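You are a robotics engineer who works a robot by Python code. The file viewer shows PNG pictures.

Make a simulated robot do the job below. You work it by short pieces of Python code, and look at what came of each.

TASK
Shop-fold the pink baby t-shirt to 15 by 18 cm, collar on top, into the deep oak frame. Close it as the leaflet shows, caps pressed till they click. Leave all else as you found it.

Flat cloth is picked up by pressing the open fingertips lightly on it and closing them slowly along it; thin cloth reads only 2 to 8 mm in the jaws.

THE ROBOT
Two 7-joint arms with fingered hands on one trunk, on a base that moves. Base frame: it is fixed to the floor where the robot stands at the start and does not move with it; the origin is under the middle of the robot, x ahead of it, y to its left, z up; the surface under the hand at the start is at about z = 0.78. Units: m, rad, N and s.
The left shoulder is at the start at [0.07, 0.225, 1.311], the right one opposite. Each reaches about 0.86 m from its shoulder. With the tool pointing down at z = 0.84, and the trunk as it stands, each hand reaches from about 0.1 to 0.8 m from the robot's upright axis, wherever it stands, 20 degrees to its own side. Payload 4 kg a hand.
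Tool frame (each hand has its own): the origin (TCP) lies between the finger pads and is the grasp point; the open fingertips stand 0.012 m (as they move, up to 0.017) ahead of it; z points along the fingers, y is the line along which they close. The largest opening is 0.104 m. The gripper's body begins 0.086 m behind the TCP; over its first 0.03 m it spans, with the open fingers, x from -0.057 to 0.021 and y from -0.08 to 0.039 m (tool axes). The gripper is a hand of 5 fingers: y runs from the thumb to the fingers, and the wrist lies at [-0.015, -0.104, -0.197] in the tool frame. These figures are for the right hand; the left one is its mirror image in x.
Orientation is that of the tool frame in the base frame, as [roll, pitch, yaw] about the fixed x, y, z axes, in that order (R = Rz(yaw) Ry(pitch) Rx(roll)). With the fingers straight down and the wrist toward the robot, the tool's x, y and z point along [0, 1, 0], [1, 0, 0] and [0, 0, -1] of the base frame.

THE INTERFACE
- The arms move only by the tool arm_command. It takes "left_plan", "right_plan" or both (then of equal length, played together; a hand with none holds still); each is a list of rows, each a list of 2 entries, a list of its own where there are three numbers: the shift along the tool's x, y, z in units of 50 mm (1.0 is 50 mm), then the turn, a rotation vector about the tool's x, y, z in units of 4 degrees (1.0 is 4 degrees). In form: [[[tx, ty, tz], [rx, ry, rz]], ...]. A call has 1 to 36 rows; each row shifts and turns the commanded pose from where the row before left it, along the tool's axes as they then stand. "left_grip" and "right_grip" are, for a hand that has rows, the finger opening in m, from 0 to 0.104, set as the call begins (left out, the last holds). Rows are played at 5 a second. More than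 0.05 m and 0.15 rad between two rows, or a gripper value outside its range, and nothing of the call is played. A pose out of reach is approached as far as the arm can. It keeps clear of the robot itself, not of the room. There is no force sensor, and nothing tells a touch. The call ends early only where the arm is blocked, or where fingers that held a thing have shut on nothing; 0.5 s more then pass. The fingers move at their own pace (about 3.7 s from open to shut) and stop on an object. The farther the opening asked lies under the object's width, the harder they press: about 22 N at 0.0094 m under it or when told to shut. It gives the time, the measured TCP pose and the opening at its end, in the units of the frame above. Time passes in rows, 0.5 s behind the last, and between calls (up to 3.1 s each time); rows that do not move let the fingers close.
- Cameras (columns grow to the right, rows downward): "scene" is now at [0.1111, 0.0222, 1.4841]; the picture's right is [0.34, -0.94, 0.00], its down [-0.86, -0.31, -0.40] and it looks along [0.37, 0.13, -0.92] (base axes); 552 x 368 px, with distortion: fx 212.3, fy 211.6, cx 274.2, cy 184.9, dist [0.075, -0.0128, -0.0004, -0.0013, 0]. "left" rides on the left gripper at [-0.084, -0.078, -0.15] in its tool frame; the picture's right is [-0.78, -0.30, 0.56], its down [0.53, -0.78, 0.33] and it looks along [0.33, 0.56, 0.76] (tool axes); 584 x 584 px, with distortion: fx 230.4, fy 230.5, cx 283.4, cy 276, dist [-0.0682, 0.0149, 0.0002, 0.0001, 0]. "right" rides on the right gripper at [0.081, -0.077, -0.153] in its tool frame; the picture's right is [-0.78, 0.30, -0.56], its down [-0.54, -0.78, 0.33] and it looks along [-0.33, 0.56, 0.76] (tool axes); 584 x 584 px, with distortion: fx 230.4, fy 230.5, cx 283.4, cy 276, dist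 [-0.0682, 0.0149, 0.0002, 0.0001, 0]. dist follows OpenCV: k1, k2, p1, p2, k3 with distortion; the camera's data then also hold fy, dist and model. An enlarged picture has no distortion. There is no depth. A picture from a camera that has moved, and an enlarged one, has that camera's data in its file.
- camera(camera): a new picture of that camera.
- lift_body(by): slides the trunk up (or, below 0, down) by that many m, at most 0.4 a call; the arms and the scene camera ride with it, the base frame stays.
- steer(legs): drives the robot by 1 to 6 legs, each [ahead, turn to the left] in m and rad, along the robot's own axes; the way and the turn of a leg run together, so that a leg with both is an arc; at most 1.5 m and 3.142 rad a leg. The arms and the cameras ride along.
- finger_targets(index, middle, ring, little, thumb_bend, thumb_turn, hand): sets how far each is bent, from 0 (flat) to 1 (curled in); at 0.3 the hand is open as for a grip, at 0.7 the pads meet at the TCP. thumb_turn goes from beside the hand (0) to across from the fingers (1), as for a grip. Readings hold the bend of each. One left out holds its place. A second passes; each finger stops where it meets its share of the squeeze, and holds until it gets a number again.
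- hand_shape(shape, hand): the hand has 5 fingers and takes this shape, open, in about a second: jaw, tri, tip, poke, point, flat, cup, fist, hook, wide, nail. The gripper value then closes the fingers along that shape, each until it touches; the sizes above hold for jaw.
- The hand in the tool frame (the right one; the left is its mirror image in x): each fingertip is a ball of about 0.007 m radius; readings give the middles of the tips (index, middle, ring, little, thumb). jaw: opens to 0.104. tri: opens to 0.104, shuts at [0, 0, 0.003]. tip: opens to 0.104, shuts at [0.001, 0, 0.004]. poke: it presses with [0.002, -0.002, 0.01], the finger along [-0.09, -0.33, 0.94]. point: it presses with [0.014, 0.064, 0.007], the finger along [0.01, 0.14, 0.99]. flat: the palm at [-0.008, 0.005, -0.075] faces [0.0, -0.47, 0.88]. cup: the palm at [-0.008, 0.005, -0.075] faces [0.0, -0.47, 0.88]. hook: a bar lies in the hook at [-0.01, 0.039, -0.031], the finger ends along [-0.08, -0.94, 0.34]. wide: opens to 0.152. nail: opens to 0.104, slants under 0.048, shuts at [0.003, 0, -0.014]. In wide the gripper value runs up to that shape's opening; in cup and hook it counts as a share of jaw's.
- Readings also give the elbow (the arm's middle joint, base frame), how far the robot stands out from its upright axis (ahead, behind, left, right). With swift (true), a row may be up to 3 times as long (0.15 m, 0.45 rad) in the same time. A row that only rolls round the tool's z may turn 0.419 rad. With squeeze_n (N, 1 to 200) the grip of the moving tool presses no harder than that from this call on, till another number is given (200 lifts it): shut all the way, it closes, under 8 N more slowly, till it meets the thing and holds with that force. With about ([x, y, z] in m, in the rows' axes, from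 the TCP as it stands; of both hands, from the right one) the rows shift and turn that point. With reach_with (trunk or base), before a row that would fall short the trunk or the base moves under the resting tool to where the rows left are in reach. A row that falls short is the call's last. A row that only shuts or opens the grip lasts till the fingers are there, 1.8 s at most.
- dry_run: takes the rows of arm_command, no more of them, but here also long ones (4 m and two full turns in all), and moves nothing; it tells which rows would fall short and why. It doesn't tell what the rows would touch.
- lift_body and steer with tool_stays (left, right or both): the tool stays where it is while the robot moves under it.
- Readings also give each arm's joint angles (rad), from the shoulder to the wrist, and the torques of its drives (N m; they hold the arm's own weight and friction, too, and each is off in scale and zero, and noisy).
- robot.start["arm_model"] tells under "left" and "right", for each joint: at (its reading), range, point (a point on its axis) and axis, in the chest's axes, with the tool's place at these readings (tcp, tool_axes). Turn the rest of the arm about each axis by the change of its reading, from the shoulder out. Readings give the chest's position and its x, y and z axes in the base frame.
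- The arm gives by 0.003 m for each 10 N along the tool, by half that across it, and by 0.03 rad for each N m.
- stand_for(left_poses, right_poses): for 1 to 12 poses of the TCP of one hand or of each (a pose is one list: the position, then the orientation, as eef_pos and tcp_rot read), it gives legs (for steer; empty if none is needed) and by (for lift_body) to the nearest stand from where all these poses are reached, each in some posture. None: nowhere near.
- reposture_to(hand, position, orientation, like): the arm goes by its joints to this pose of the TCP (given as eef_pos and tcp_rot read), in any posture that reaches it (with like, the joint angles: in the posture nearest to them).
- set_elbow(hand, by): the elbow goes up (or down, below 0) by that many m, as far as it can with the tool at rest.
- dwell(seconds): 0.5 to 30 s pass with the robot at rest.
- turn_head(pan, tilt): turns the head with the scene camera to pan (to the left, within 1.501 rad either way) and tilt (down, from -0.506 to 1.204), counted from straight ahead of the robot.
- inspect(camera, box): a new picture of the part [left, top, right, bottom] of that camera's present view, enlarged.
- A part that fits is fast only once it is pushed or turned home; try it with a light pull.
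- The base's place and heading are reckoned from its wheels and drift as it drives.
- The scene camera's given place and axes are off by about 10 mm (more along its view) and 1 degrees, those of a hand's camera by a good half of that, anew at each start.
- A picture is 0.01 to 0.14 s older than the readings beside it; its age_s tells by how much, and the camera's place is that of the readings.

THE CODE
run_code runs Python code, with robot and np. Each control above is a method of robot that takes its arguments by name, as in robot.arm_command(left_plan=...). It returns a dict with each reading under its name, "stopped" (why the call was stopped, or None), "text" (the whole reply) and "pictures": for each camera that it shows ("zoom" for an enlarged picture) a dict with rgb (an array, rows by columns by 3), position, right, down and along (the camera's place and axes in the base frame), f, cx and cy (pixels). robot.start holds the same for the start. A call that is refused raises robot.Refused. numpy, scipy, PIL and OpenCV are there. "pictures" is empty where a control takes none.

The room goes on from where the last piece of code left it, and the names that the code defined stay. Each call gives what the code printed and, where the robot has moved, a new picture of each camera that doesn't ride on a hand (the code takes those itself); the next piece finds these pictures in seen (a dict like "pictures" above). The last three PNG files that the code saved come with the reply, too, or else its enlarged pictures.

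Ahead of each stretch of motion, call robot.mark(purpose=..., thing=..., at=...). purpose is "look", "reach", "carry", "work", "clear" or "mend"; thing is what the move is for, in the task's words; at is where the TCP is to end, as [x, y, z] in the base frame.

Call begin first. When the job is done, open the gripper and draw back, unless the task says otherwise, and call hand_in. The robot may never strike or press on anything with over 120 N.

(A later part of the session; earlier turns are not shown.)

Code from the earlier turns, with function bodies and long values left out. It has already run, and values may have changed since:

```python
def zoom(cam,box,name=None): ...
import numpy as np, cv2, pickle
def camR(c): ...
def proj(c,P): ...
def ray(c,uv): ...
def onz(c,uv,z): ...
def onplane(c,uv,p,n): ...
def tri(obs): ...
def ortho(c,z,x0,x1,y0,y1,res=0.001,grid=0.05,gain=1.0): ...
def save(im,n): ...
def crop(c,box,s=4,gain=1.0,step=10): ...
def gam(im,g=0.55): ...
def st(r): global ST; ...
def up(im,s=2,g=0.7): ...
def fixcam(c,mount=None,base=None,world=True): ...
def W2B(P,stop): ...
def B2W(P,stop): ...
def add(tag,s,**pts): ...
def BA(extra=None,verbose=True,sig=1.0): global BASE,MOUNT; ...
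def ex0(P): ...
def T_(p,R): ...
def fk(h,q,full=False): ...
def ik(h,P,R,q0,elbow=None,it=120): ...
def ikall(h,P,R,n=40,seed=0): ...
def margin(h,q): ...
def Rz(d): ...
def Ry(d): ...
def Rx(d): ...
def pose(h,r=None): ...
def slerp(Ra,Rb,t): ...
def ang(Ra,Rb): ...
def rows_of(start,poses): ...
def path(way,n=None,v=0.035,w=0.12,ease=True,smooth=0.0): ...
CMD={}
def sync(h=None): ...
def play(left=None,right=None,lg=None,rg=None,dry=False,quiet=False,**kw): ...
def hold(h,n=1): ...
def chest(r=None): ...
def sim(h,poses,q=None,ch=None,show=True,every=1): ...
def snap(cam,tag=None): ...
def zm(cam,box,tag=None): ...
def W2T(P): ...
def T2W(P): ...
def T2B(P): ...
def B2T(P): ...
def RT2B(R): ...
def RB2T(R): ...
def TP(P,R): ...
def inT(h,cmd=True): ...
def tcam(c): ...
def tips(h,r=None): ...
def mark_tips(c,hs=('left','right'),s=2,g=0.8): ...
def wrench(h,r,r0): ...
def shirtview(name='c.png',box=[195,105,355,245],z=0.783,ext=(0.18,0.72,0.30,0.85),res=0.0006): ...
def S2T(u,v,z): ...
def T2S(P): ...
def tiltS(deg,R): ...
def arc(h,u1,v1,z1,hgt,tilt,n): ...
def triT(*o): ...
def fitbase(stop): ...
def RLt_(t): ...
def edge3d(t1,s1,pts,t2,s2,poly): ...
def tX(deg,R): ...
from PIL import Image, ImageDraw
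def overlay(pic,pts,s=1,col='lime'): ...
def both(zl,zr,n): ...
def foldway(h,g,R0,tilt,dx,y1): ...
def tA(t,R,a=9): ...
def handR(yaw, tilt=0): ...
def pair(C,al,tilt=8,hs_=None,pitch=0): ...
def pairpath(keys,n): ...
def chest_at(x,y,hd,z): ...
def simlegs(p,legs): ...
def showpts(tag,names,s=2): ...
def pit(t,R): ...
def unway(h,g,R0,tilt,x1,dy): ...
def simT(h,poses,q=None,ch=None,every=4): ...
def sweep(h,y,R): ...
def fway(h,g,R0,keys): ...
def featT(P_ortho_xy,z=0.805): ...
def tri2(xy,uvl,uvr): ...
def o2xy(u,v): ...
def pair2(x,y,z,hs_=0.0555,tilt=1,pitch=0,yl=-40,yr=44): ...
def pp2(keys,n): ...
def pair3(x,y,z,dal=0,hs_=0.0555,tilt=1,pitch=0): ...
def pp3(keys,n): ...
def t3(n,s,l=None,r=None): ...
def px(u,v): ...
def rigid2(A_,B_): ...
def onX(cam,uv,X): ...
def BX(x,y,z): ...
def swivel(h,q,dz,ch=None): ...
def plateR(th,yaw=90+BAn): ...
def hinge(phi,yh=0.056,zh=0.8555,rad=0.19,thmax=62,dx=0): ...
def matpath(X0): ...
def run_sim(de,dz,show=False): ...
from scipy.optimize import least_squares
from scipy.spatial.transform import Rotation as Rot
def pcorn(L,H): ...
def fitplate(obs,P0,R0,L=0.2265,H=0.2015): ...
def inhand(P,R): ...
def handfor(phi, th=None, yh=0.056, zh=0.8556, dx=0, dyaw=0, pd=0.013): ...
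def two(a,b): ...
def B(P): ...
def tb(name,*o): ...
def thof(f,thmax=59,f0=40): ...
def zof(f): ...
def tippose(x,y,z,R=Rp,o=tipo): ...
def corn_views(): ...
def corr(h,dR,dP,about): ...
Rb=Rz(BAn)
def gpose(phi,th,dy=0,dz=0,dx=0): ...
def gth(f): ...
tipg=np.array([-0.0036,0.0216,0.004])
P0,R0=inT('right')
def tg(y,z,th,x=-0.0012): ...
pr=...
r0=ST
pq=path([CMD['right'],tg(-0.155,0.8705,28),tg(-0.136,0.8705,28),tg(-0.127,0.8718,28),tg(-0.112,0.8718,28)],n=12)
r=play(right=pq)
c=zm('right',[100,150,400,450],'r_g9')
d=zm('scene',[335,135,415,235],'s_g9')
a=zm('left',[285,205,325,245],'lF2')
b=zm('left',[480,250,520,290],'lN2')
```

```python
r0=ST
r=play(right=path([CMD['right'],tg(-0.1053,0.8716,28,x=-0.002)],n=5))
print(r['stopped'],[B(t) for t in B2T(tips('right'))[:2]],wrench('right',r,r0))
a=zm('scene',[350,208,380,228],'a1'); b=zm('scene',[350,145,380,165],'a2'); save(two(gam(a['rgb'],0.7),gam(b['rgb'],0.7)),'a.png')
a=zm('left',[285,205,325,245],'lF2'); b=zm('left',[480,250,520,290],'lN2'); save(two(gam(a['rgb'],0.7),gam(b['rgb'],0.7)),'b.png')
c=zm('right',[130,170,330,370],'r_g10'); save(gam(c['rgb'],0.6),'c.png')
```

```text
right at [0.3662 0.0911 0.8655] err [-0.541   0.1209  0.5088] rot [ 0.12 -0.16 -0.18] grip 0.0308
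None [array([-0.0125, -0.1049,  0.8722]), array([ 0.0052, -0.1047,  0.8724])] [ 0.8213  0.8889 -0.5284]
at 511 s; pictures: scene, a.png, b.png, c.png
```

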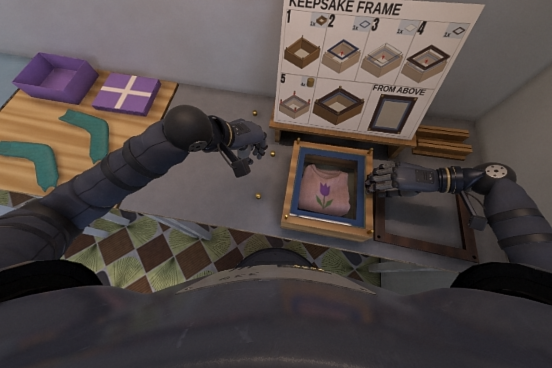

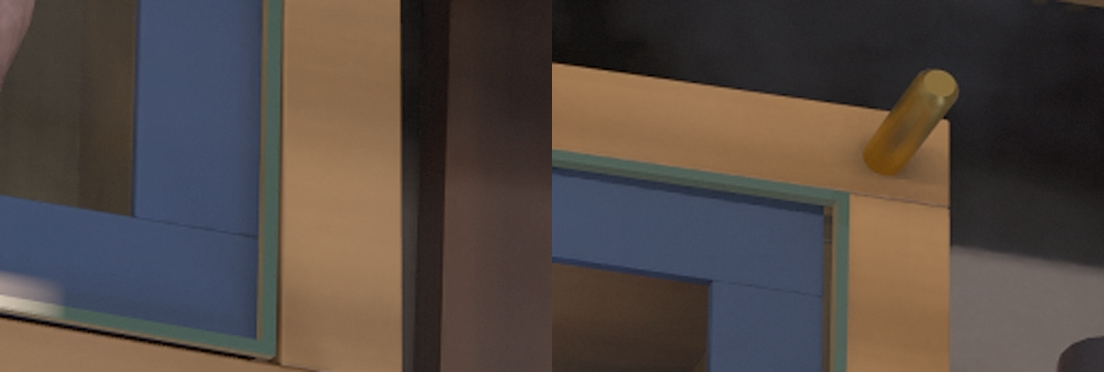

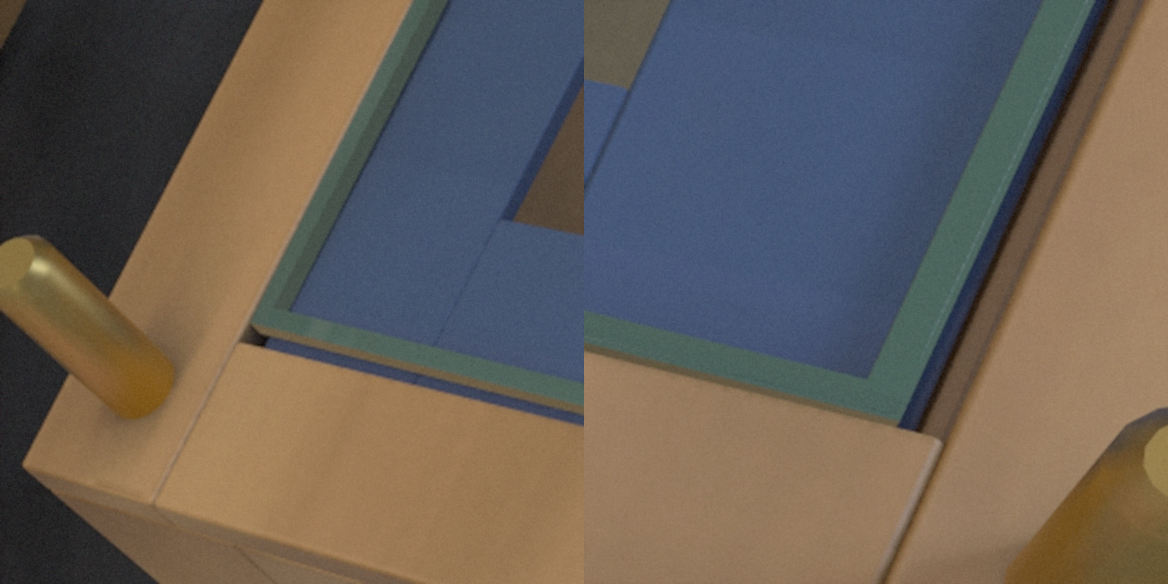

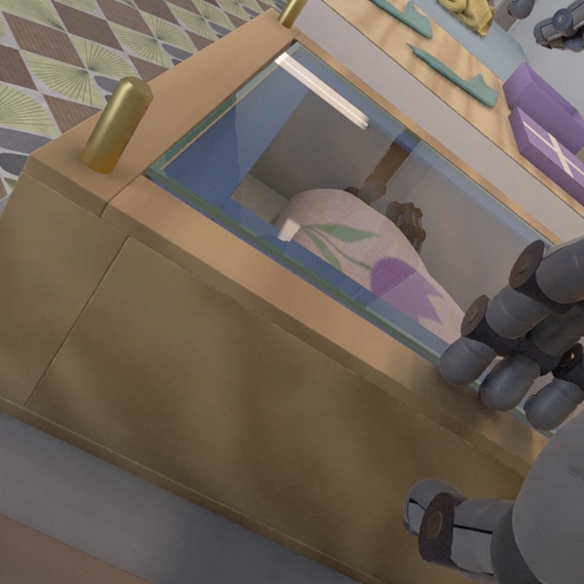

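```python
r0=ST
r=play(right=path([CMD['right'],tippose(-0.002,-0.1038,0.8716,Rz(1.5)@plateR(28),tipg)],n=3))
print(r['stopped'],[B(t) for t in B2T(tips('right'))[:3]],wrench('right',r,r0))
a=zm('scene',[350,208,380,228],'a1'); b=zm('scene',[350,145,380,165],'a2'); save(two(gam(a['rgb'],0.7),gam(b['rgb'],0.7)),'a.png')
a=zm('left',[285,205,325,245],'lF2'); b=zm('left',[480,250,520,290],'lN2'); save(two(gam(a['rgb'],0.7),gam(b['rgb'],0.7)),'b.png')
c=zm('right',[130,170,330,370],'r_g10'); save(gam(c['rgb'],0.6),'c.png')
```

```text
right at [0.3665 0.0926 0.8652] err [-0.6574  0.1631  0.2088] rot [ 0.12 -0.1  -0.48] grip 0.031
None [array([-0.0125, -0.1036,  0.8719]), array([ 0.0052, -0.103 ,  0.8721]), array([ 0.0212, -0.1026,  0.8749])] [-0.2761  0.6129  0.1571]
at 512 s; pictures: scene, a.png, b.png, c.png
```

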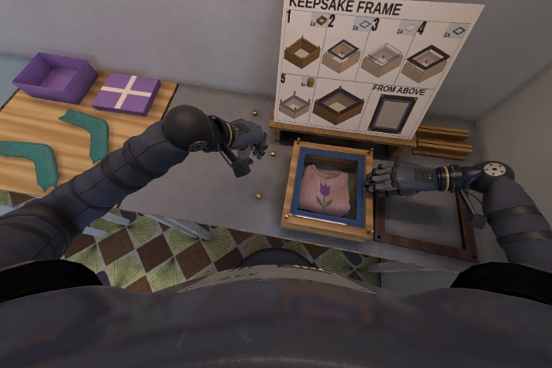

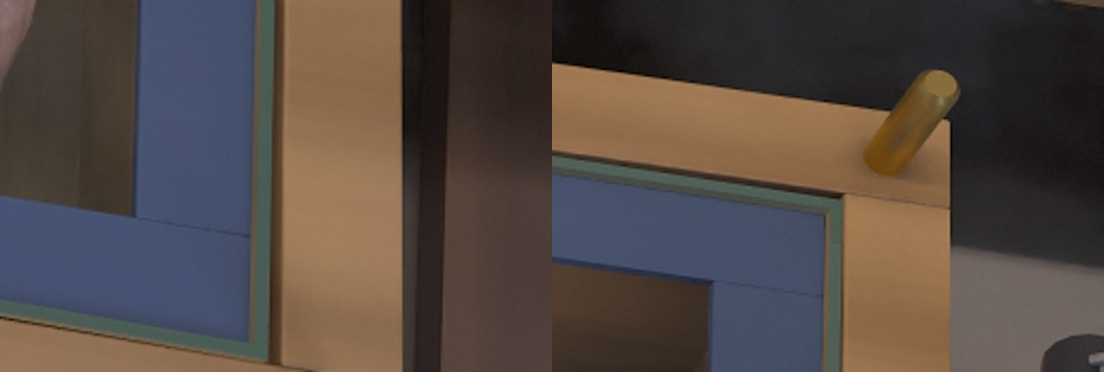

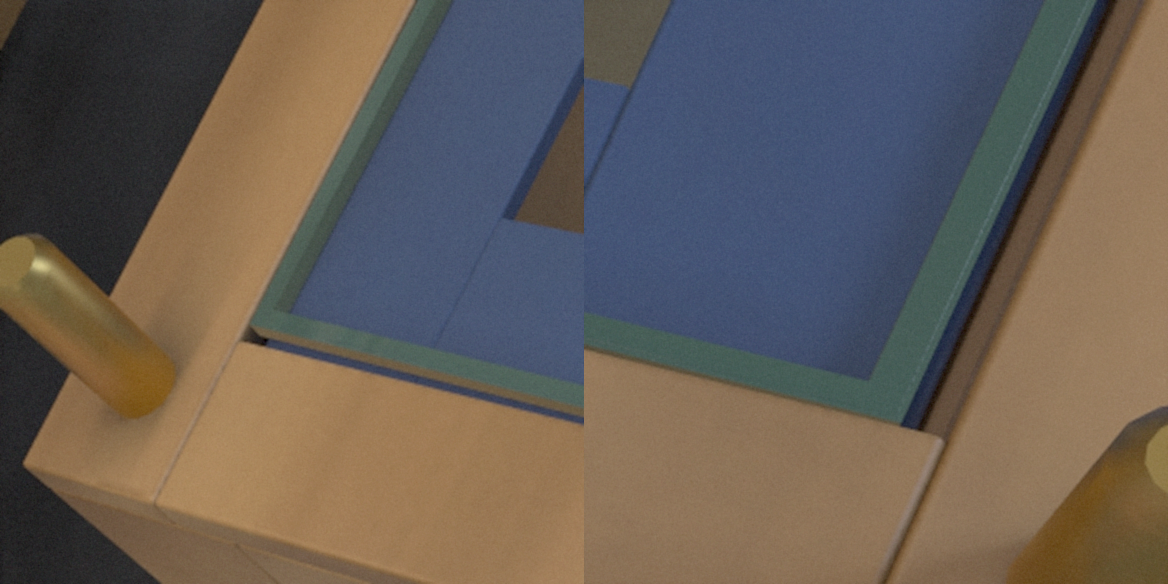

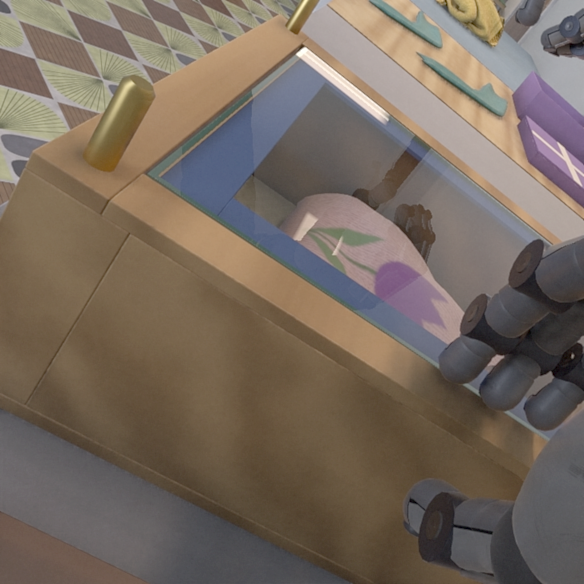

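```python
c=snap('right','r_f0'); save(gam(c['rgb'],0.6),'a.png')
c=zm('right',[40,290,200,450],'r_f0a'); d=zm('right',[260,380,400,520],'r_f0b'); save(two(gam(c['rgb'],0.55),gam(d['rgb'],0.55)),'b.png')
c=zm('scene',[365,195,485,275],'s_f0'); save(gam(c['rgb'],0.6),'c.png')
```

```text
at 512 s; pictures: a.png, b.png, c.png
```

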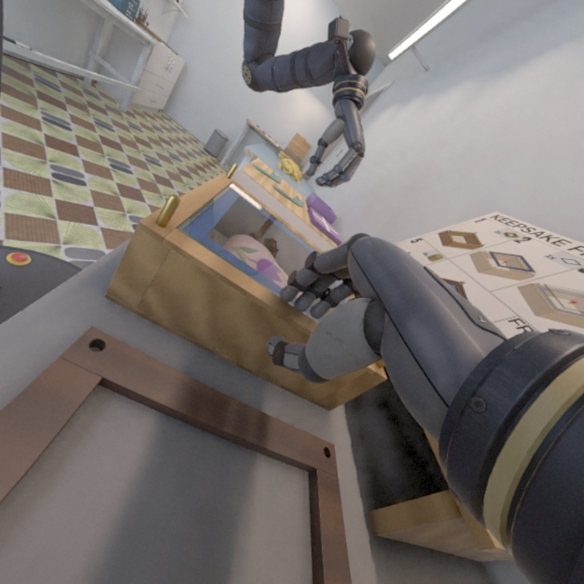

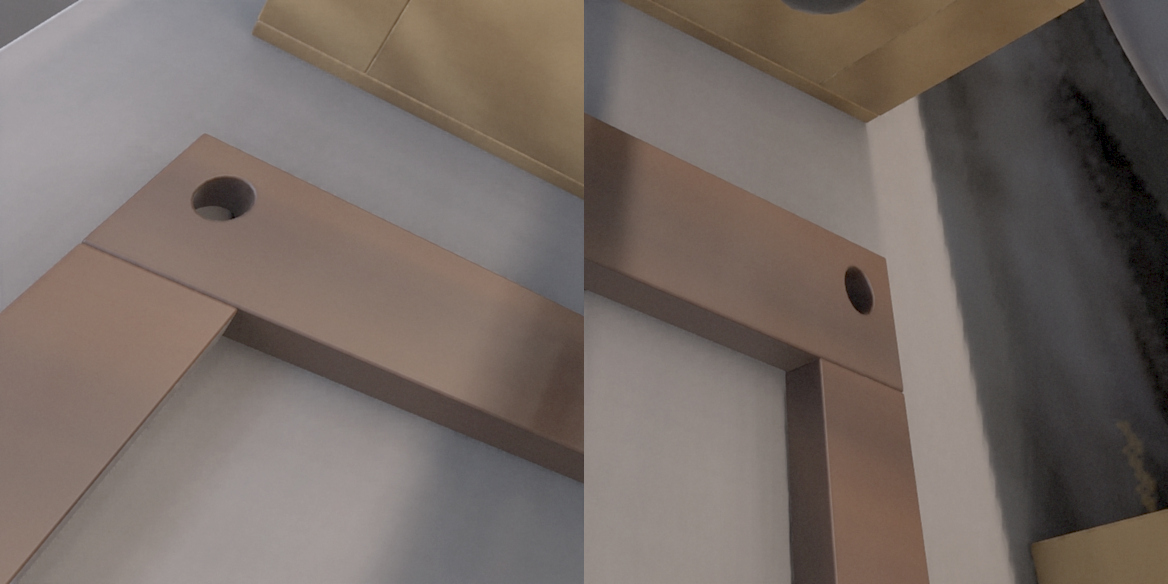

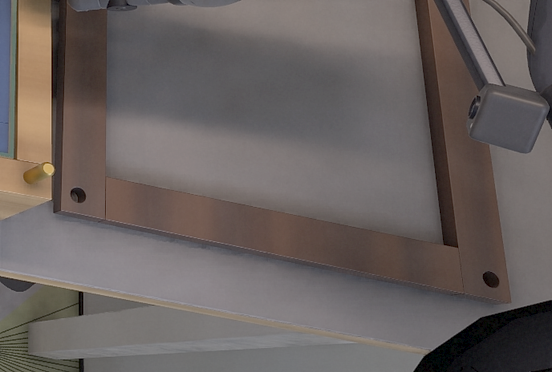

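```python
print('holeNL',triT(('r_f0a',1,(224,198)),('s_f0',1,(78,195))))
print('innerNL',triT(('r_f0a',1,(236,310)),('s_f0',1,(107,177))))
print('outerNL',triT(('r_f0a',1,(205,133)),('s_f0',1,(59,213))))
ca,cb,cs=tcam('r_f0a'),tcam('r_f0b'),tcam('s_f0')
# box bottom corner & pin for the table height in the right camera
for z in(0.780,0.783,0.786): print(z,'box bottom NR',B(onz(ca,(252,33),z)),'FR',B(onz(cb,(866-584,123),z)))
for zt,zb in((0.790,0.780),(0.793,0.783),(0.796,0.784)):
    print(zt,'top',onz(cb,(821-584,358),zt),'bot',onz(cb,(786-584,372),zb),'| top',onz(ca,(236,310),zt),'bot',onz(ca,(222,337),zb))
for z in(0.792,0.795):
    print(z,'holes',onz(ca,(224,198),z),onz(cb,(859-584,290),z),'dia',np.linalg.norm(onz(ca,(192,203),z)-onz(ca,(256,194),z)))
    print(' outer',onz(ca,(205,133),z),onz(cb,(886-584,257),z),'joint',onz(ca,(83,243),z),onz(ca,(236,310),z),onz(cb,(821-584,358),z),onz(cb,(904-584,392),z))
for z in(0.79,):
    print('scene',[onz(cs,uv,z).round(4).tolist() for uv in((78,195),(490,279),(107,177),(459,247),(106,220),(464,292),(510,302))])
```

```text
holeNL (array([0.2507, 0.0146, 0.7932]), [0.0006, 0.0006])
innerNL (array([ 0.2654, -0.0033,  0.7937]), [0.0006, 0.0006])
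outerNL (array([0.2384, 0.0258, 0.7914]), [0.0013, 0.0013])
0.78 box bottom NR [-0.1352 -0.1182  0.78  ] FR [ 0.1317 -0.1181  0.78  ]
0.783 box bottom NR [-0.1344 -0.1206  0.783 ] FR [ 0.1281 -0.1205  0.783 ]
0.786 box bottom NR [-0.1337 -0.123   0.786 ] FR [ 0.1245 -0.1229  0.786 ]
0.79 top [ 0.4547 -0.0057  0.79  ] bot [ 0.4531 -0.0064  0.78  ] | top [ 0.2657 -0.0013  0.79  ] bot [ 0.2662 -0.0017  0.78  ]
0.793 top [ 0.4516 -0.0071  0.793 ] bot [ 0.4502 -0.0076  0.783 ] | top [ 0.2659 -0.0027  0.793 ] bot [ 0.2664 -0.003   0.783 ]
0.796 top [ 0.4485 -0.0085  0.796 ] bot [ 0.4492 -0.0081  0.784 ] | top [ 0.2661 -0.0041  0.796 ] bot [ 0.2664 -0.0035  0.784 ]
0.792 holes [0.251  0.0155 0.792 ] [0.4681 0.01   0.792 ] dia 0.009987241845935668
 outer [0.2397 0.026  0.792 ] [0.4802 0.0202 0.792 ] joint [ 0.2393 -0.0012  0.792 ] [ 0.2658 -0.0022  0.792 ] [ 0.4527 -0.0067  0.792 ] [ 0.4794 -0.0071  0.792 ]
0.795 holes [0.2515 0.0138 0.795 ] [0.4648 0.0083 0.795 ] dia 0.00981281454206068
 outer [0.2404 0.0241 0.795 ] [0.4766 0.0184 0.795 ] joint [ 0.2399 -0.0026  0.795 ] [ 0.266  -0.0037  0.795 ] [ 0.4496 -0.008   0.795 ] [ 0.4759 -0.0085  0.795 ]
scene [[0.251, 0.013, 0.79], [0.2445, -0.2332, 0.79], [0.2658, -0.0052, 0.79], [0.2609, -0.2176, 0.79], [0.2384, -0.0041, 0.79], [0.2338, -0.2165, 0.79], [0.2328, -0.2429, 0.79]]
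at 512 s; pictures: none, as the robot has not moved
```

```python
FG=np.array([0.2497,-0.1105,0]); Rf=handR(3.7,2)
pa=path([CMD['right'],tg(-0.135,0.895,26),TP(np.array([0.30,-0.07,0.885]),handR(50,12)),TP(FG+[0.003,0,0.845],handR(8,2)),TP(FG+[0,0,0.815],Rf)],n=18,smooth=0.3)
pb=path([pa[-1],TP(FG+[0,0,0.794],Rf)],n=3)
pc=path([pb[-1],TP(FG+[0,0,0.86],Rf),TP(np.array([0.245,-0.10,0.925]),handR(10,4)),TP(np.array([0.27,-0.03,0.935]),handR(50,4)),TP(BX(0,-0.108,0.915),handR(97,4)),TP(BX(0,-0.108,0.875),handR(97,4))],n=26,smooth=0.3)
qs=simT('right',pa+pb+pc,every=3)
play(right=pa+pb,dry=True)
```

```text
r 0 e0.000 [-0.27  0.77  0.12  1.68  1.91 -1.4  -1.61] elb [ 0.072 -0.172  1.047] wr [ 0.377 -0.137  1.   ]
r 3 e0.000 [-0.54  0.78  0.36  1.83  1.89 -1.26 -1.48] elb [ 0.016 -0.189  1.073] wr [ 0.322 -0.17   1.028]
r 6 e0.000 [-0.78  0.68  0.55  1.97  1.77 -1.07 -1.3 ] elb [-0.048 -0.179  1.09 ] wr [ 0.258 -0.181  1.038]
r 9 e0.000 [-0.93  0.57  0.63  2.06  1.6  -0.9  -1.08] elb [-0.096 -0.159  1.104] wr [ 0.208 -0.177  1.041]
r 12 e0.000 [-1.02  0.45  0.67  2.15  1.31 -0.77 -0.76] elb [-0.134 -0.132  1.113] wr [ 0.167 -0.163  1.043]
r 15 e0.000 [-0.98  0.28  0.65  2.19  0.95 -0.77 -0.41] elb [-0.155 -0.081  1.091] wr [ 0.144 -0.14   1.03 ]
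r 18 e0.000 [-0.93  0.22  0.61  2.13  0.86 -0.74 -0.4 ] elb [-0.153 -0.061  1.075] wr [ 0.14  -0.133  1.001]
r 21 e0.000 [-0.93  0.22  0.6   2.12  0.86 -0.73 -0.4 ] elb [-0.153 -0.06   1.074] wr [ 0.14  -0.133  0.998]
r 24 e0.000 [-1.03  0.26  0.72  2.3   0.96 -0.82 -0.36] elb [-0.166 -0.079  1.104] wr [ 0.137 -0.134  1.063]
r 27 e0.000 [-1.09  0.38  0.74  2.34  1.13 -0.83 -0.49] elb [-0.158 -0.116  1.128] wr [ 0.15  -0.136  1.087]
r 30 e0.000 [-1.08  0.53  0.71  2.33  1.25 -0.87 -0.62] elb [-0.128 -0.155  1.135] wr [ 0.18  -0.133  1.094]
r 33 e0.000 [-1.    0.69  0.63  2.29  1.34 -0.91 -0.73] elb [-0.082 -0.188  1.133] wr [ 0.219 -0.125  1.093]
r 36 e0.000 [-0.94  0.84  0.6   2.29  1.47 -0.97 -0.84] elb [-0.04  -0.214  1.141] wr [ 0.253 -0.115  1.111]
r 39 e0.000 [-0.75  1.04  0.39  2.21  1.58 -1.   -0.96] elb [ 0.03  -0.238  1.149] wr [ 0.302 -0.094  1.109]
r 42 e0.000 [-0.29  1.17 -0.07  2.08  1.68 -1.04 -1.1 ] elb [ 0.11  -0.239  1.149] wr [ 0.36  -0.062  1.101]
r 45 e0.000 [-0.04  1.05 -0.29  1.95  1.63 -1.17 -1.22] elb [ 0.136 -0.214  1.109] wr [ 0.392 -0.042  1.071]
r 46 e0.000 [-0.04  1.04 -0.3   1.93  1.62 -1.16 -1.23] elb [ 0.135 -0.212  1.106] wr [ 0.392 -0.042  1.064]
every row is in reach
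right fingertips at the last pose, as now bent (base frame): [[0.294, -0.073, 0.791], [0.297, -0.09, 0.791], [0.3, -0.106, 0.794], [0.304, -0.121, 0.807], [0.251, -0.086, 0.79]]
at 512 s; pictures: scene
```

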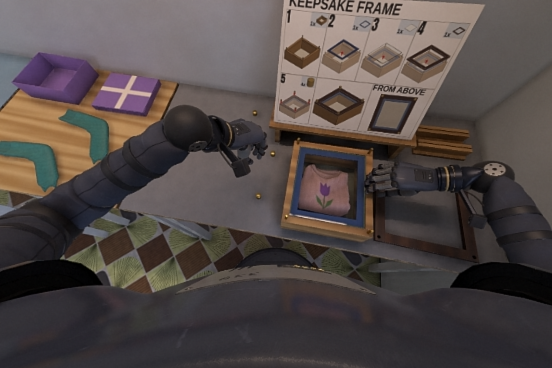

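```python
robot.mark(purpose='reach',thing='front frame',at=list(T2W(FG+[0,0,0.794])))
r=play(right=pa,rg=0.045,squeeze_n=200)
print(r['stopped'],np.round(r['right_joint angles'],2),B2T(np.array(r['right_elbow'])))
c=snap('right','r_f1'); save(gam(c['rgb'],0.6),'a.png')
c=zm('right',[200,220,380,400],'r_f1z'); save(gam(c['rgb'],0.6),'b.png')
c=zm('scene',[365,160,500,270],'s_f1'); save(gam(c['rgb'],0.6),'c.png')
print(B2T(tips('right')))
```

```text
right at [ 0.273  -0.0833  0.8151] err [-0.835  -0.1876  0.1   ] rot [-0.1  -0.11 -0.05] grip 0.0444
None [-0.92  0.19  0.64  2.15  0.87 -0.77 -0.42] [-0.1545 -0.0513  1.072 ]
[[ 0.2793 -0.1028  0.8129]
 [ 0.2795 -0.1194  0.8127]
 [ 0.2821 -0.1356  0.815 ]
 [ 0.283  -0.1508  0.8279]
 [ 0.2194 -0.1127  0.8103]]
at 516 s; pictures: scene, a.png, b.png, c.png
```

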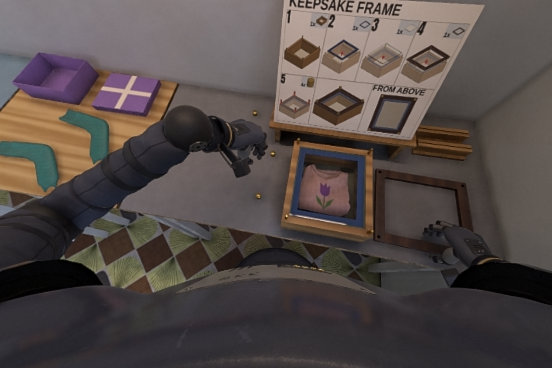

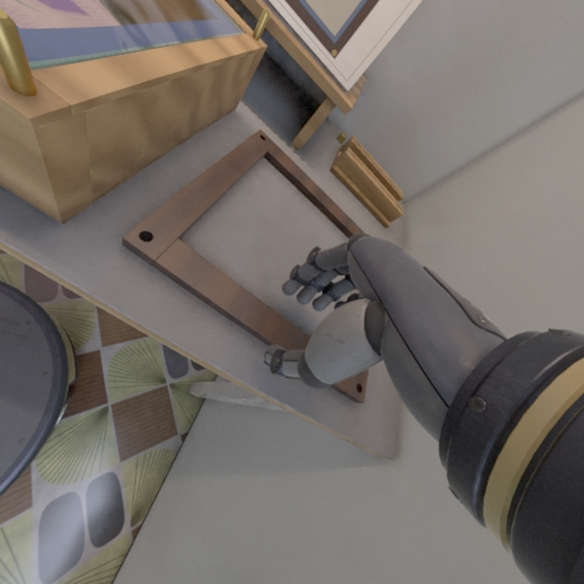

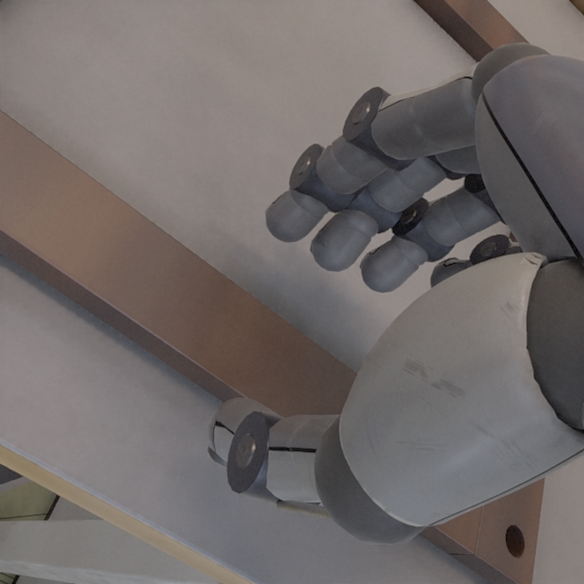

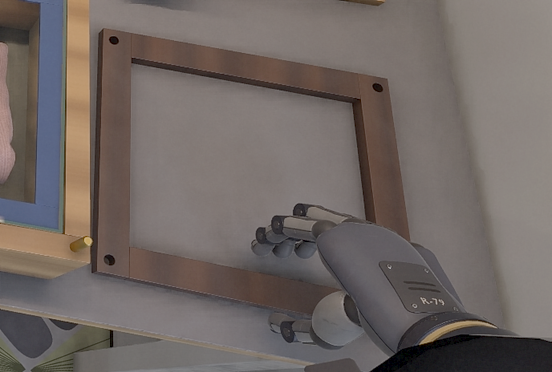

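```python
def holefind(cam,uv,tag,s=24):
    u,v=uv; c=zm(cam,[int(u-s),int(v-s),int(u+s),int(v+s)],tag); return c
ims=[]
for k,uv in (('NL',(146,236)),('FL',(263,138)),('NR',(359,387))):
    c=holefind('right',uv,'h'+k,15); ims.append(np.array(Image.fromarray(gam(c['rgb'],0.6)).resize((292,292))))
save(np.hstack(ims),'a.png')
```

```text
at 516 s; pictures: a.png
```

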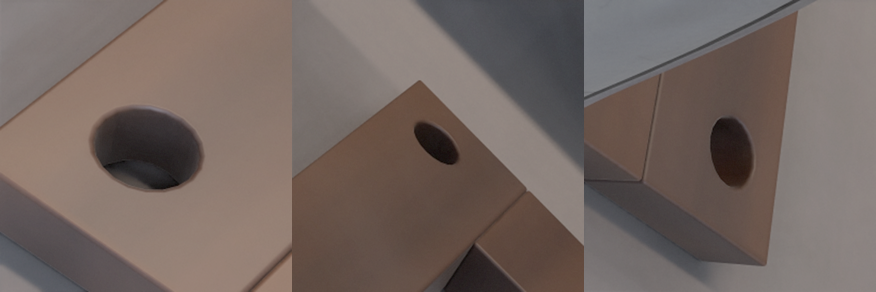

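```python
HL,HW=0.2492,0.2195
# frame model (top face): origin at middle of the line between the two near holes; u = toward far side, v = toward left
HC=dict(NL=np.array([0,HL/2,0]),NR=np.array([0,-HL/2,0]),FL=np.array([HW,HL/2,0]),FR=np.array([HW,-HL/2,0]))
def fitframe(obs,P0,R0):
    cams={t:tcam(t) for t,_,_ in obs}
    def f(x):
        R=R0@Rot.from_rotvec(x[3:]).as_matrix(); P=P0+x[:3]; out=[]
        for t,k,uv in obs:
            c=cams[t]; d=ray(c,uv); d=d[1] if isinstance(d,tuple) else d; d=d/np.linalg.norm(d)
            v=P+R@HC[k]-c['position']; out+=list(v-d*(v@d))
        return np.array(out)
    s=least_squares(f,np.zeros(6)); x=s.x
    R=R0@Rot.from_rotvec(x[3:]).as_matrix(); P=P0+x[:3]
    print('res mm',(np.linalg.norm(s.fun.reshape(-1,3),axis=1)*1000).round(1),'rpy',np.degrees(Rot.from_matrix(R).as_euler('xyz')).round(2))
    print({k:(P+R@v).round(4).tolist() for k,v in HC.items()})
    return P,R
obs=[('hNL','NL',(292,296)),('hFL','FL',(290,286)),('hNR','NR',(294,304))]
P,R=fitframe(obs,np.array([0.25,-0.11,0.79]),np.eye(3))
for z in(0.79,0.793): print([onz(tcam(t),uv,z).round(4).tolist() for t,_,uv in obs], onz(tcam('r_f1z'),(0,112),z),onz(tcam('r_f1z'),(355,372),z),onz(tcam('r_f1z'),(0,231),z),onz(tcam('r_f1z'),(240,393),z))
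```

```text
res mm [0. 0. 0.] rpy [-0.17 -0.3  -1.62]
{'NL': [0.252, 0.0146, 0.7883], 'NR': [0.2449, -0.2345, 0.789], 'FL': [0.4714, 0.0084, 0.7894], 'FR': [0.4644, -0.2407, 0.7902]}
[[0.2511, 0.0142, 0.79], [0.4704, 0.0083, 0.79], [0.2445, -0.2333, 0.79]] [ 0.265  -0.0242  0.79  ] [ 0.2621 -0.1539  0.79  ] [ 0.2374 -0.0417  0.79  ] [ 0.2359 -0.1192  0.79  ]
[[0.2496, 0.0134, 0.793], [0.4651, 0.0076, 0.793], [0.2431, -0.2299, 0.793]] [ 0.2632 -0.0243  0.793 ] [ 0.2604 -0.1518  0.793 ] [ 0.2361 -0.0416  0.793 ] [ 0.2346 -0.1177  0.793 ]
at 516 s; pictures: none, as the robot has not moved
```

```python
Rf=handR(3.7,0); G=TP(np.array([0.2503,-0.110,0.7912]),Rf)
r0=ST
r=play(right=path([CMD['right'],G],n=4),rg=0.04); print(B2T(tips('right')),wrench('right',r,r0))
r=play(right=hold('right',4),rg=0.005); r0=r
print(r['stopped'],r['right_gripper_width'],np.round(r['right_fingertips'],4),B2T(tips('right')))
c=zm('right',[200,220,380,400],'r_f2z'); save(gam(c['rgb'],0.6),'b.png')
c=zm('scene',[365,160,500,270],'s_f2'); save(gam(c['rgb'],0.6),'c.png')
```

```text
right at [ 0.275  -0.0823  0.7922] err [0.6104 0.2624 1.    ] rot [-0.11 -0.4  -0.16] grip 0.0396
[[ 0.277  -0.1024  0.7885]
 [ 0.2784 -0.1187  0.788 ]
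 [ 0.2808 -0.1357  0.7919]
 [ 0.2839 -0.1502  0.8045]
 [ 0.2235 -0.1116  0.7892]] [-0.07   -0.5624  2.7033]
right at [ 0.2744 -0.0824  0.7922] err [0.0104 0.1624 1.    ] rot [-0.12 -0.34 -0.05] grip 0.0188
None 0.0188 [[ 0.006   0.0172  0.0036]
 [-0.0103  0.0162  0.0035]
 [-0.0275  0.015   0.0004]
 [-0.0427  0.0131 -0.0125]
 [-0.0002 -0.0199  0.0032]] [[ 0.2671 -0.1028  0.7887]
 [ 0.2672 -0.1191  0.7888]
 [ 0.267  -0.1363  0.792 ]
 [ 0.266  -0.1516  0.8049]
 [ 0.2305 -0.1113  0.7889]]
at 519 s; pictures: scene, b.png, c.png
```

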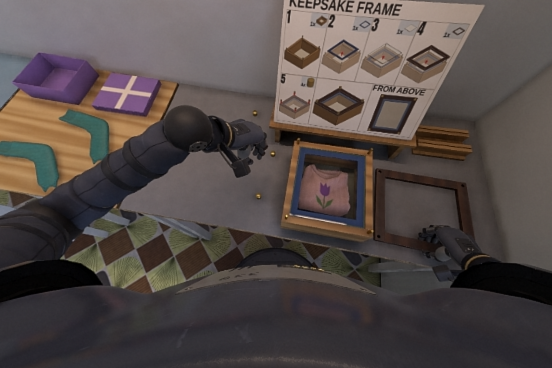

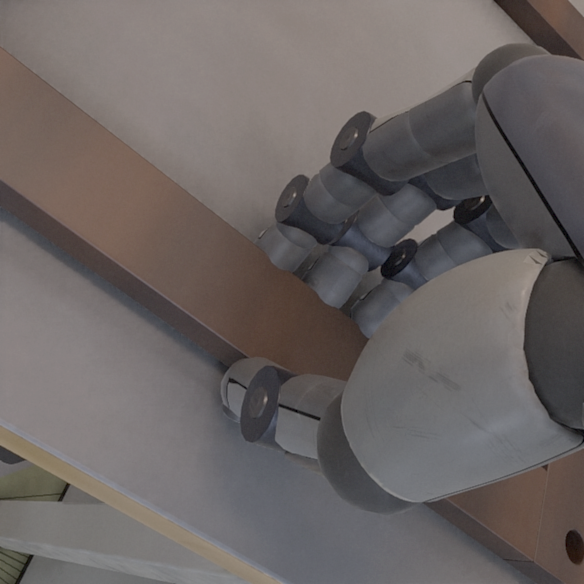

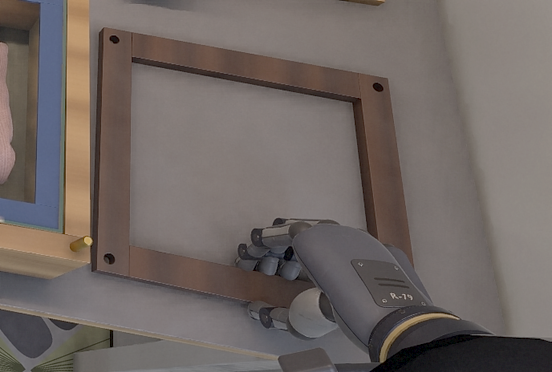

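```python
robot.mark(purpose='carry',thing='front frame',at=list(T2W(BX(0,-0.108,0.875))))
r=play(right=path([CMD['right'],TP(np.array([0.2503,-0.110,0.825]),handR(3.7,3))],n=6))
print(r['stopped'],r['right_gripper_width'],np.round(r['right_fingertips'],4),wrench('right',r,r0))
c=snap('right','r_f3'); save(gam(c['rgb'],0.6),'a.png')
c=zm('right',[200,220,380,400],'r_f3z'); save(gam(c['rgb'],0.6),'b.png')
c=zm('scene',[365,160,515,270],'s_f3'); save(gam(c['rgb'],0.6),'c.png')
```

```text
right at [ 0.2736 -0.0826  0.825 ] err [-0.7896 -0.0376 -0.    ] rot [-0.15  0.2  -0.33] grip 0.0184
None 0.0184 [[ 0.0054  0.0176  0.0039]
 [-0.0119  0.0188  0.0054]
 [-0.0275  0.013   0.0005]
 [-0.0427  0.0131 -0.0125]
 [-0.0004 -0.0179  0.0035]] [ 1.7818  0.687  -5.8578]
at 521 s; pictures: scene, a.png, b.png, c.png
```

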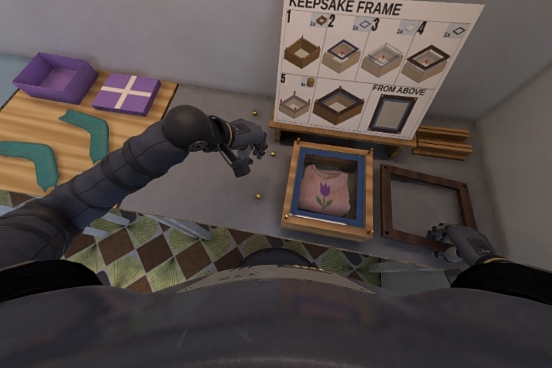

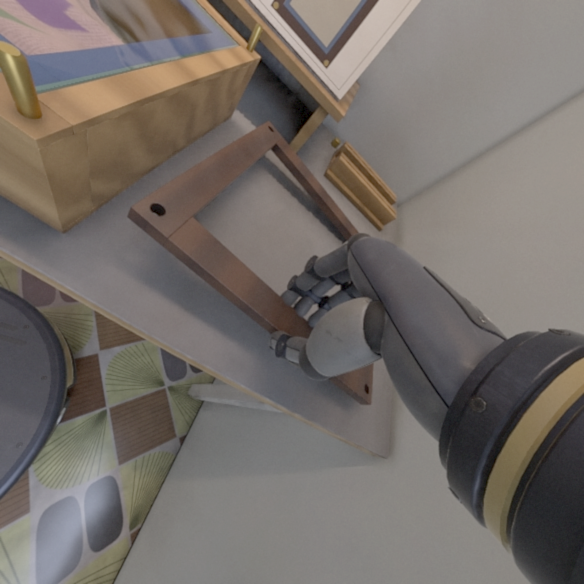

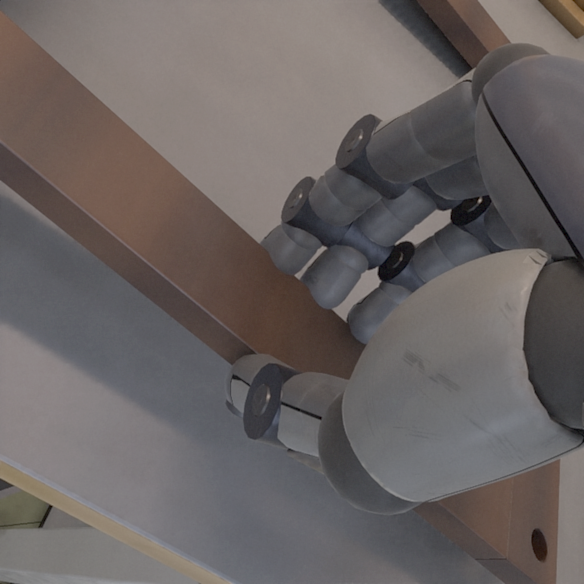

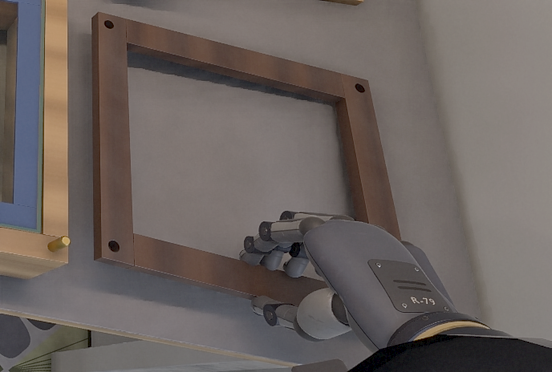

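```python
obs=[('r_f3','NL',(157,209)),('r_f3','FL',(271,129)),('r_f3z','NR',(539,545)),('s_f3','FL',(108,24)),('s_f3','FR',(360,88)),('s_f3','NL',(114,246))]
P,R=fitframe(obs,np.array([0.25,-0.11,0.82]),np.eye(3)); print(inT('right',False)[0])
```

```text
res mm [0.4 0.2 1.  0.8 0.4 0.3] rpy [ 6.59  4.68 -1.91]
{'NL': [0.254, 0.0122, 0.8368], 'NR': [0.2434, -0.2351, 0.8083], 'FL': [0.4726, 0.0049, 0.8189], 'FR': [0.4621, -0.2424, 0.7904]}
[ 0.2495 -0.11    0.825 ]
at 521 s; pictures: none, as the robot has not moved
```

```python
T_=B2T(tips('right')); print(((T_-P)@R).round(4))
# at the grasp
print((np.array([[0.2671,-0.1028,0.7887],[0.2672,-0.1191,0.7888],[0.267,-0.1363,0.792],[0.2305,-0.1113,0.7889]])-[0.2485,-0.11,0.7915]).round(4))
c=zm('right',[255,270,335,350],'r_f3y'); d=zm('scene',[420,210,470,255],'s_f3y'); save(two(gam(c['rgb'],0.55),gam(d['rgb'],0.55)),'a.png')
print(ST['right_bend'])
```

```text
[[ 0.0179  0.0085 -0.0001]
 [ 0.0209 -0.0086  0.0007]
 [ 0.016  -0.0241  0.0068]
 [ 0.0158 -0.0376  0.0215]
 [-0.0166 -0.0009 -0.0032]]
[[ 0.0186  0.0072 -0.0028]
 [ 0.0187 -0.0091 -0.0027]
 [ 0.0185 -0.0263  0.0005]
 [-0.018  -0.0013 -0.0026]]
[0.61, 0.62, 0.66, 0.67, 0.61, 1.0]
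at 521 s; pictures: a.png
```

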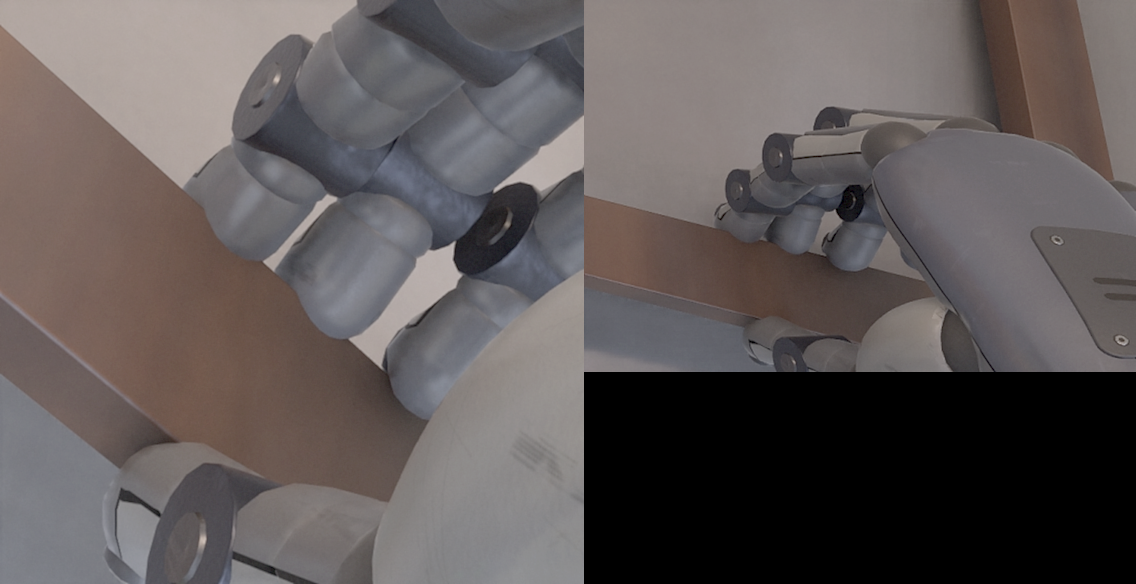

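```python
robot.mark(purpose='mend',thing='front frame, regrip',at=list(T2W(np.array([0.2503,-0.110,0.791]))))
r=play(right=path([CMD['right'],TP(np.array([0.2503,-0.110,0.7945]),handR(3.7,0))],n=6))
r=play(right=hold('right',2)+path([CMD['right'],TP(np.array([0.2503,-0.110,0.802]),handR(3.7,0))],n=2),rg=0.04)
r=st(robot.hand_shape(shape='tri',hand='right'))
print(r['stopped'],r['right_gripper_width'],np.round(r['right_fingertips'],4))
c=snap('right','r_f4'); save(gam(c['rgb'],0.6),'a.png')
c=zm('scene',[365,160,515,270],'s_f4'); save(gam(c['rgb'],0.6),'c.png')
```

```text
right at [ 0.2738 -0.0826  0.7952] err [-0.5896 -0.0376  0.7   ] rot [-0.44 -0.56 -0.28] grip 0.018
right at [ 0.274  -0.0827  0.8024] err [-0.3896 -0.1376  0.4   ] rot [-0.11 -0.04 -0.28] grip 0.0384
None 0.0954 [[ 0.0082  0.0581  0.0028]
 [-0.0091  0.0587  0.0042]
 [-0.0255 -0.0064 -0.0527]
 [-0.0353 -0.0078 -0.0571]
 [ 0.0003 -0.0589  0.0008]]
at 528 s; pictures: scene, a.png, c.png
```

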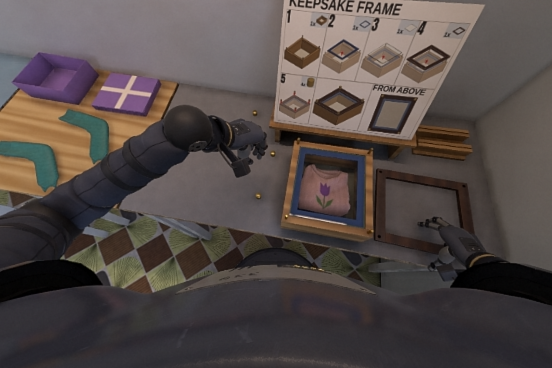

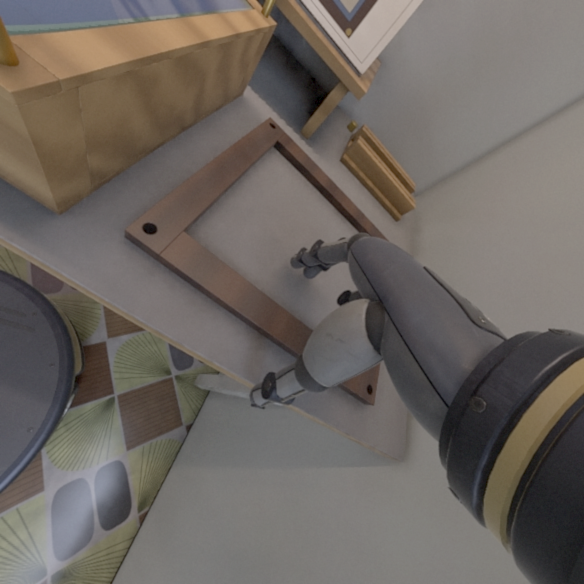

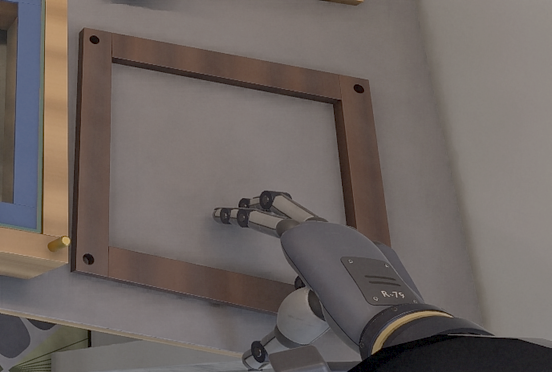

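```python
obs=[('r_f4','NL',(150,228.5)),('r_f4','FL',(272,126)),('r_f4','NR',(370,389)),('s_f4','FL',(94,39)),('s_f4','FR',(358,88)),('s_f4','NL',(88,259))]
P,R=fitframe(obs,np.array([0.25,-0.11,0.79]),np.eye(3)); print(P)
yawf=np.degrees(np.arctan2(R[1,0],R[0,0])); Rf=handR(yawf,0)
gp=P+R@np.array([0.0015,0,0]); print(gp,yawf)
robot.mark(purpose='reach',thing='front frame',at=list(T2W(np.array([gp[0],gp[1],0.791]))))
G1=TP(np.array([gp[0],gp[1],0.799]),Rf)
r=play(right=path([CMD['right'],G1],n=9),rg=0.038); print(r['right_gripper_width'],np.round(r['right_fingertips'],4),B2T(tips('right')))
```

```text
res mm [0.3 0.5 0.9 1.1 0.2 0.1] rpy [ 0.44  0.29 -1.77]
{'NL': [0.2517, 0.0127, 0.7906], 'NR': [0.244, -0.2364, 0.7887], 'FL': [0.4711, 0.0059, 0.7895], 'FR': [0.4634, -0.2432, 0.7876]}
[ 0.2478 -0.1119  0.7897]
[ 0.2493 -0.1119  0.7897] -1.7662986264206753
right at [ 0.2734 -0.0843  0.7994] err [-0.1894  0.2363  0.4   ] rot [-0.01  0.09 -0.08] grip 0.037
0.037 [[ 0.0078  0.0263  0.0044]
 [-0.0094  0.0259  0.0032]
 [-0.0242 -0.0066 -0.0548]
 [-0.0354 -0.0079 -0.0616]
 [ 0.0003 -0.027   0.0024]] [[ 0.2757 -0.1047  0.795 ]
 [ 0.2747 -0.1219  0.7962]
 [ 0.2419 -0.1356  0.8542]
 [ 0.2402 -0.1468  0.861 ]
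 [ 0.2222 -0.1105  0.797 ]]
at 530 s; pictures: scene
```

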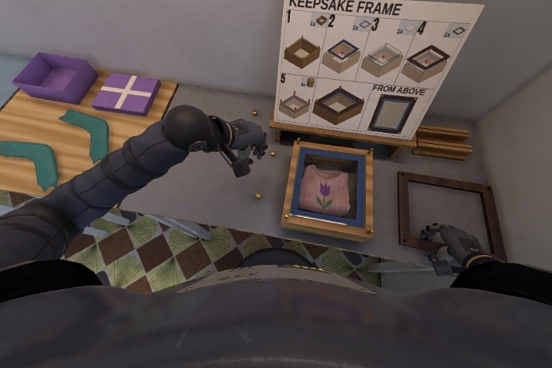

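```python
c=snap('right','r_f5'); save(gam(c['rgb'],0.6),'a.png')
c=zm('scene',[365,160,530,275],'s_f5'); save(gam(c['rgb'],0.6),'c.png')
c=zm('right',[200,220,400,420],'r_f5z'); save(gam(c['rgb'],0.6),'b.png')
print(ST['text'])
```

```text
time_s: 530.4
left_eef_pos: [0.3385, 0.4346, 0.9508]
left_tcp_rot: [-3.142, 0.0, 1.047]
left_gripper_width: 0.0106
left_shape: jaw
left_bend: [0.65, 0.65, 0.66, 0.66, 0.66, 1.0]
left_fingertips: [[-0.0063, 0.0128, 0.0036], [0.011, 0.0125, 0.0041], [0.028, 0.0128, 0.0001], [0.0419, 0.0143, -0.0118], [-0.0001, -0.0141, 0.0026]]
left_joint angles: [0.494, 0.614, -0.864, 2.243, 0.62, -1.361, 0.353]
left_joint torques: [9.31, 2.16, 4.27, 4.24, -0.17, 0.62, -0.1]
left_elbow: [0.063, 0.718, 1.04]
right_eef_pos: [0.2734, -0.0843, 0.7994]
right_tcp_rot: [-3.14, 0.0, 1.625]
right_gripper_width: 0.037
right_shape: tri
right_bend: [0.55, 0.56, 0.95, 0.96, 0.55, 1.0]
right_fingertips: [[0.0078, 0.0263, 0.0044], [-0.0094, 0.0259, 0.0032], [-0.0242, -0.0066, -0.0548], [-0.0354, -0.0079, -0.0616], [0.0003, -0.027, 0.0024]]
right_joint angles: [-0.855, 0.131, 0.632, 2.131, 0.742, -0.822, -0.326]
right_joint torques: [-4.87, 3.26, 3.51, 5.7, 0.14, 0.78, 0.05]
right_elbow: [-0.128, -0.038, 1.053]
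right joints allow a turn about the tool's z of: [0.349, -4.014]
trunk travel left (down, up): [-0.775, 0.165]
robot x, y, heading: [-0.0409, 0.2781, 0.264]
stands out: [0.47, 0.27, 0.48, 0.49]
chest position: [-0.0401, 0.2744, 1.2792]
chest axes: [[0.9664, 0.257, -0.0001], [-0.257, 0.9664, 0.0], [0.0001, 0.0, 1.0]]
head pan, tilt: [-0.002, 1.15]
at 530 s; pictures: a.png, c.png, b.png
```

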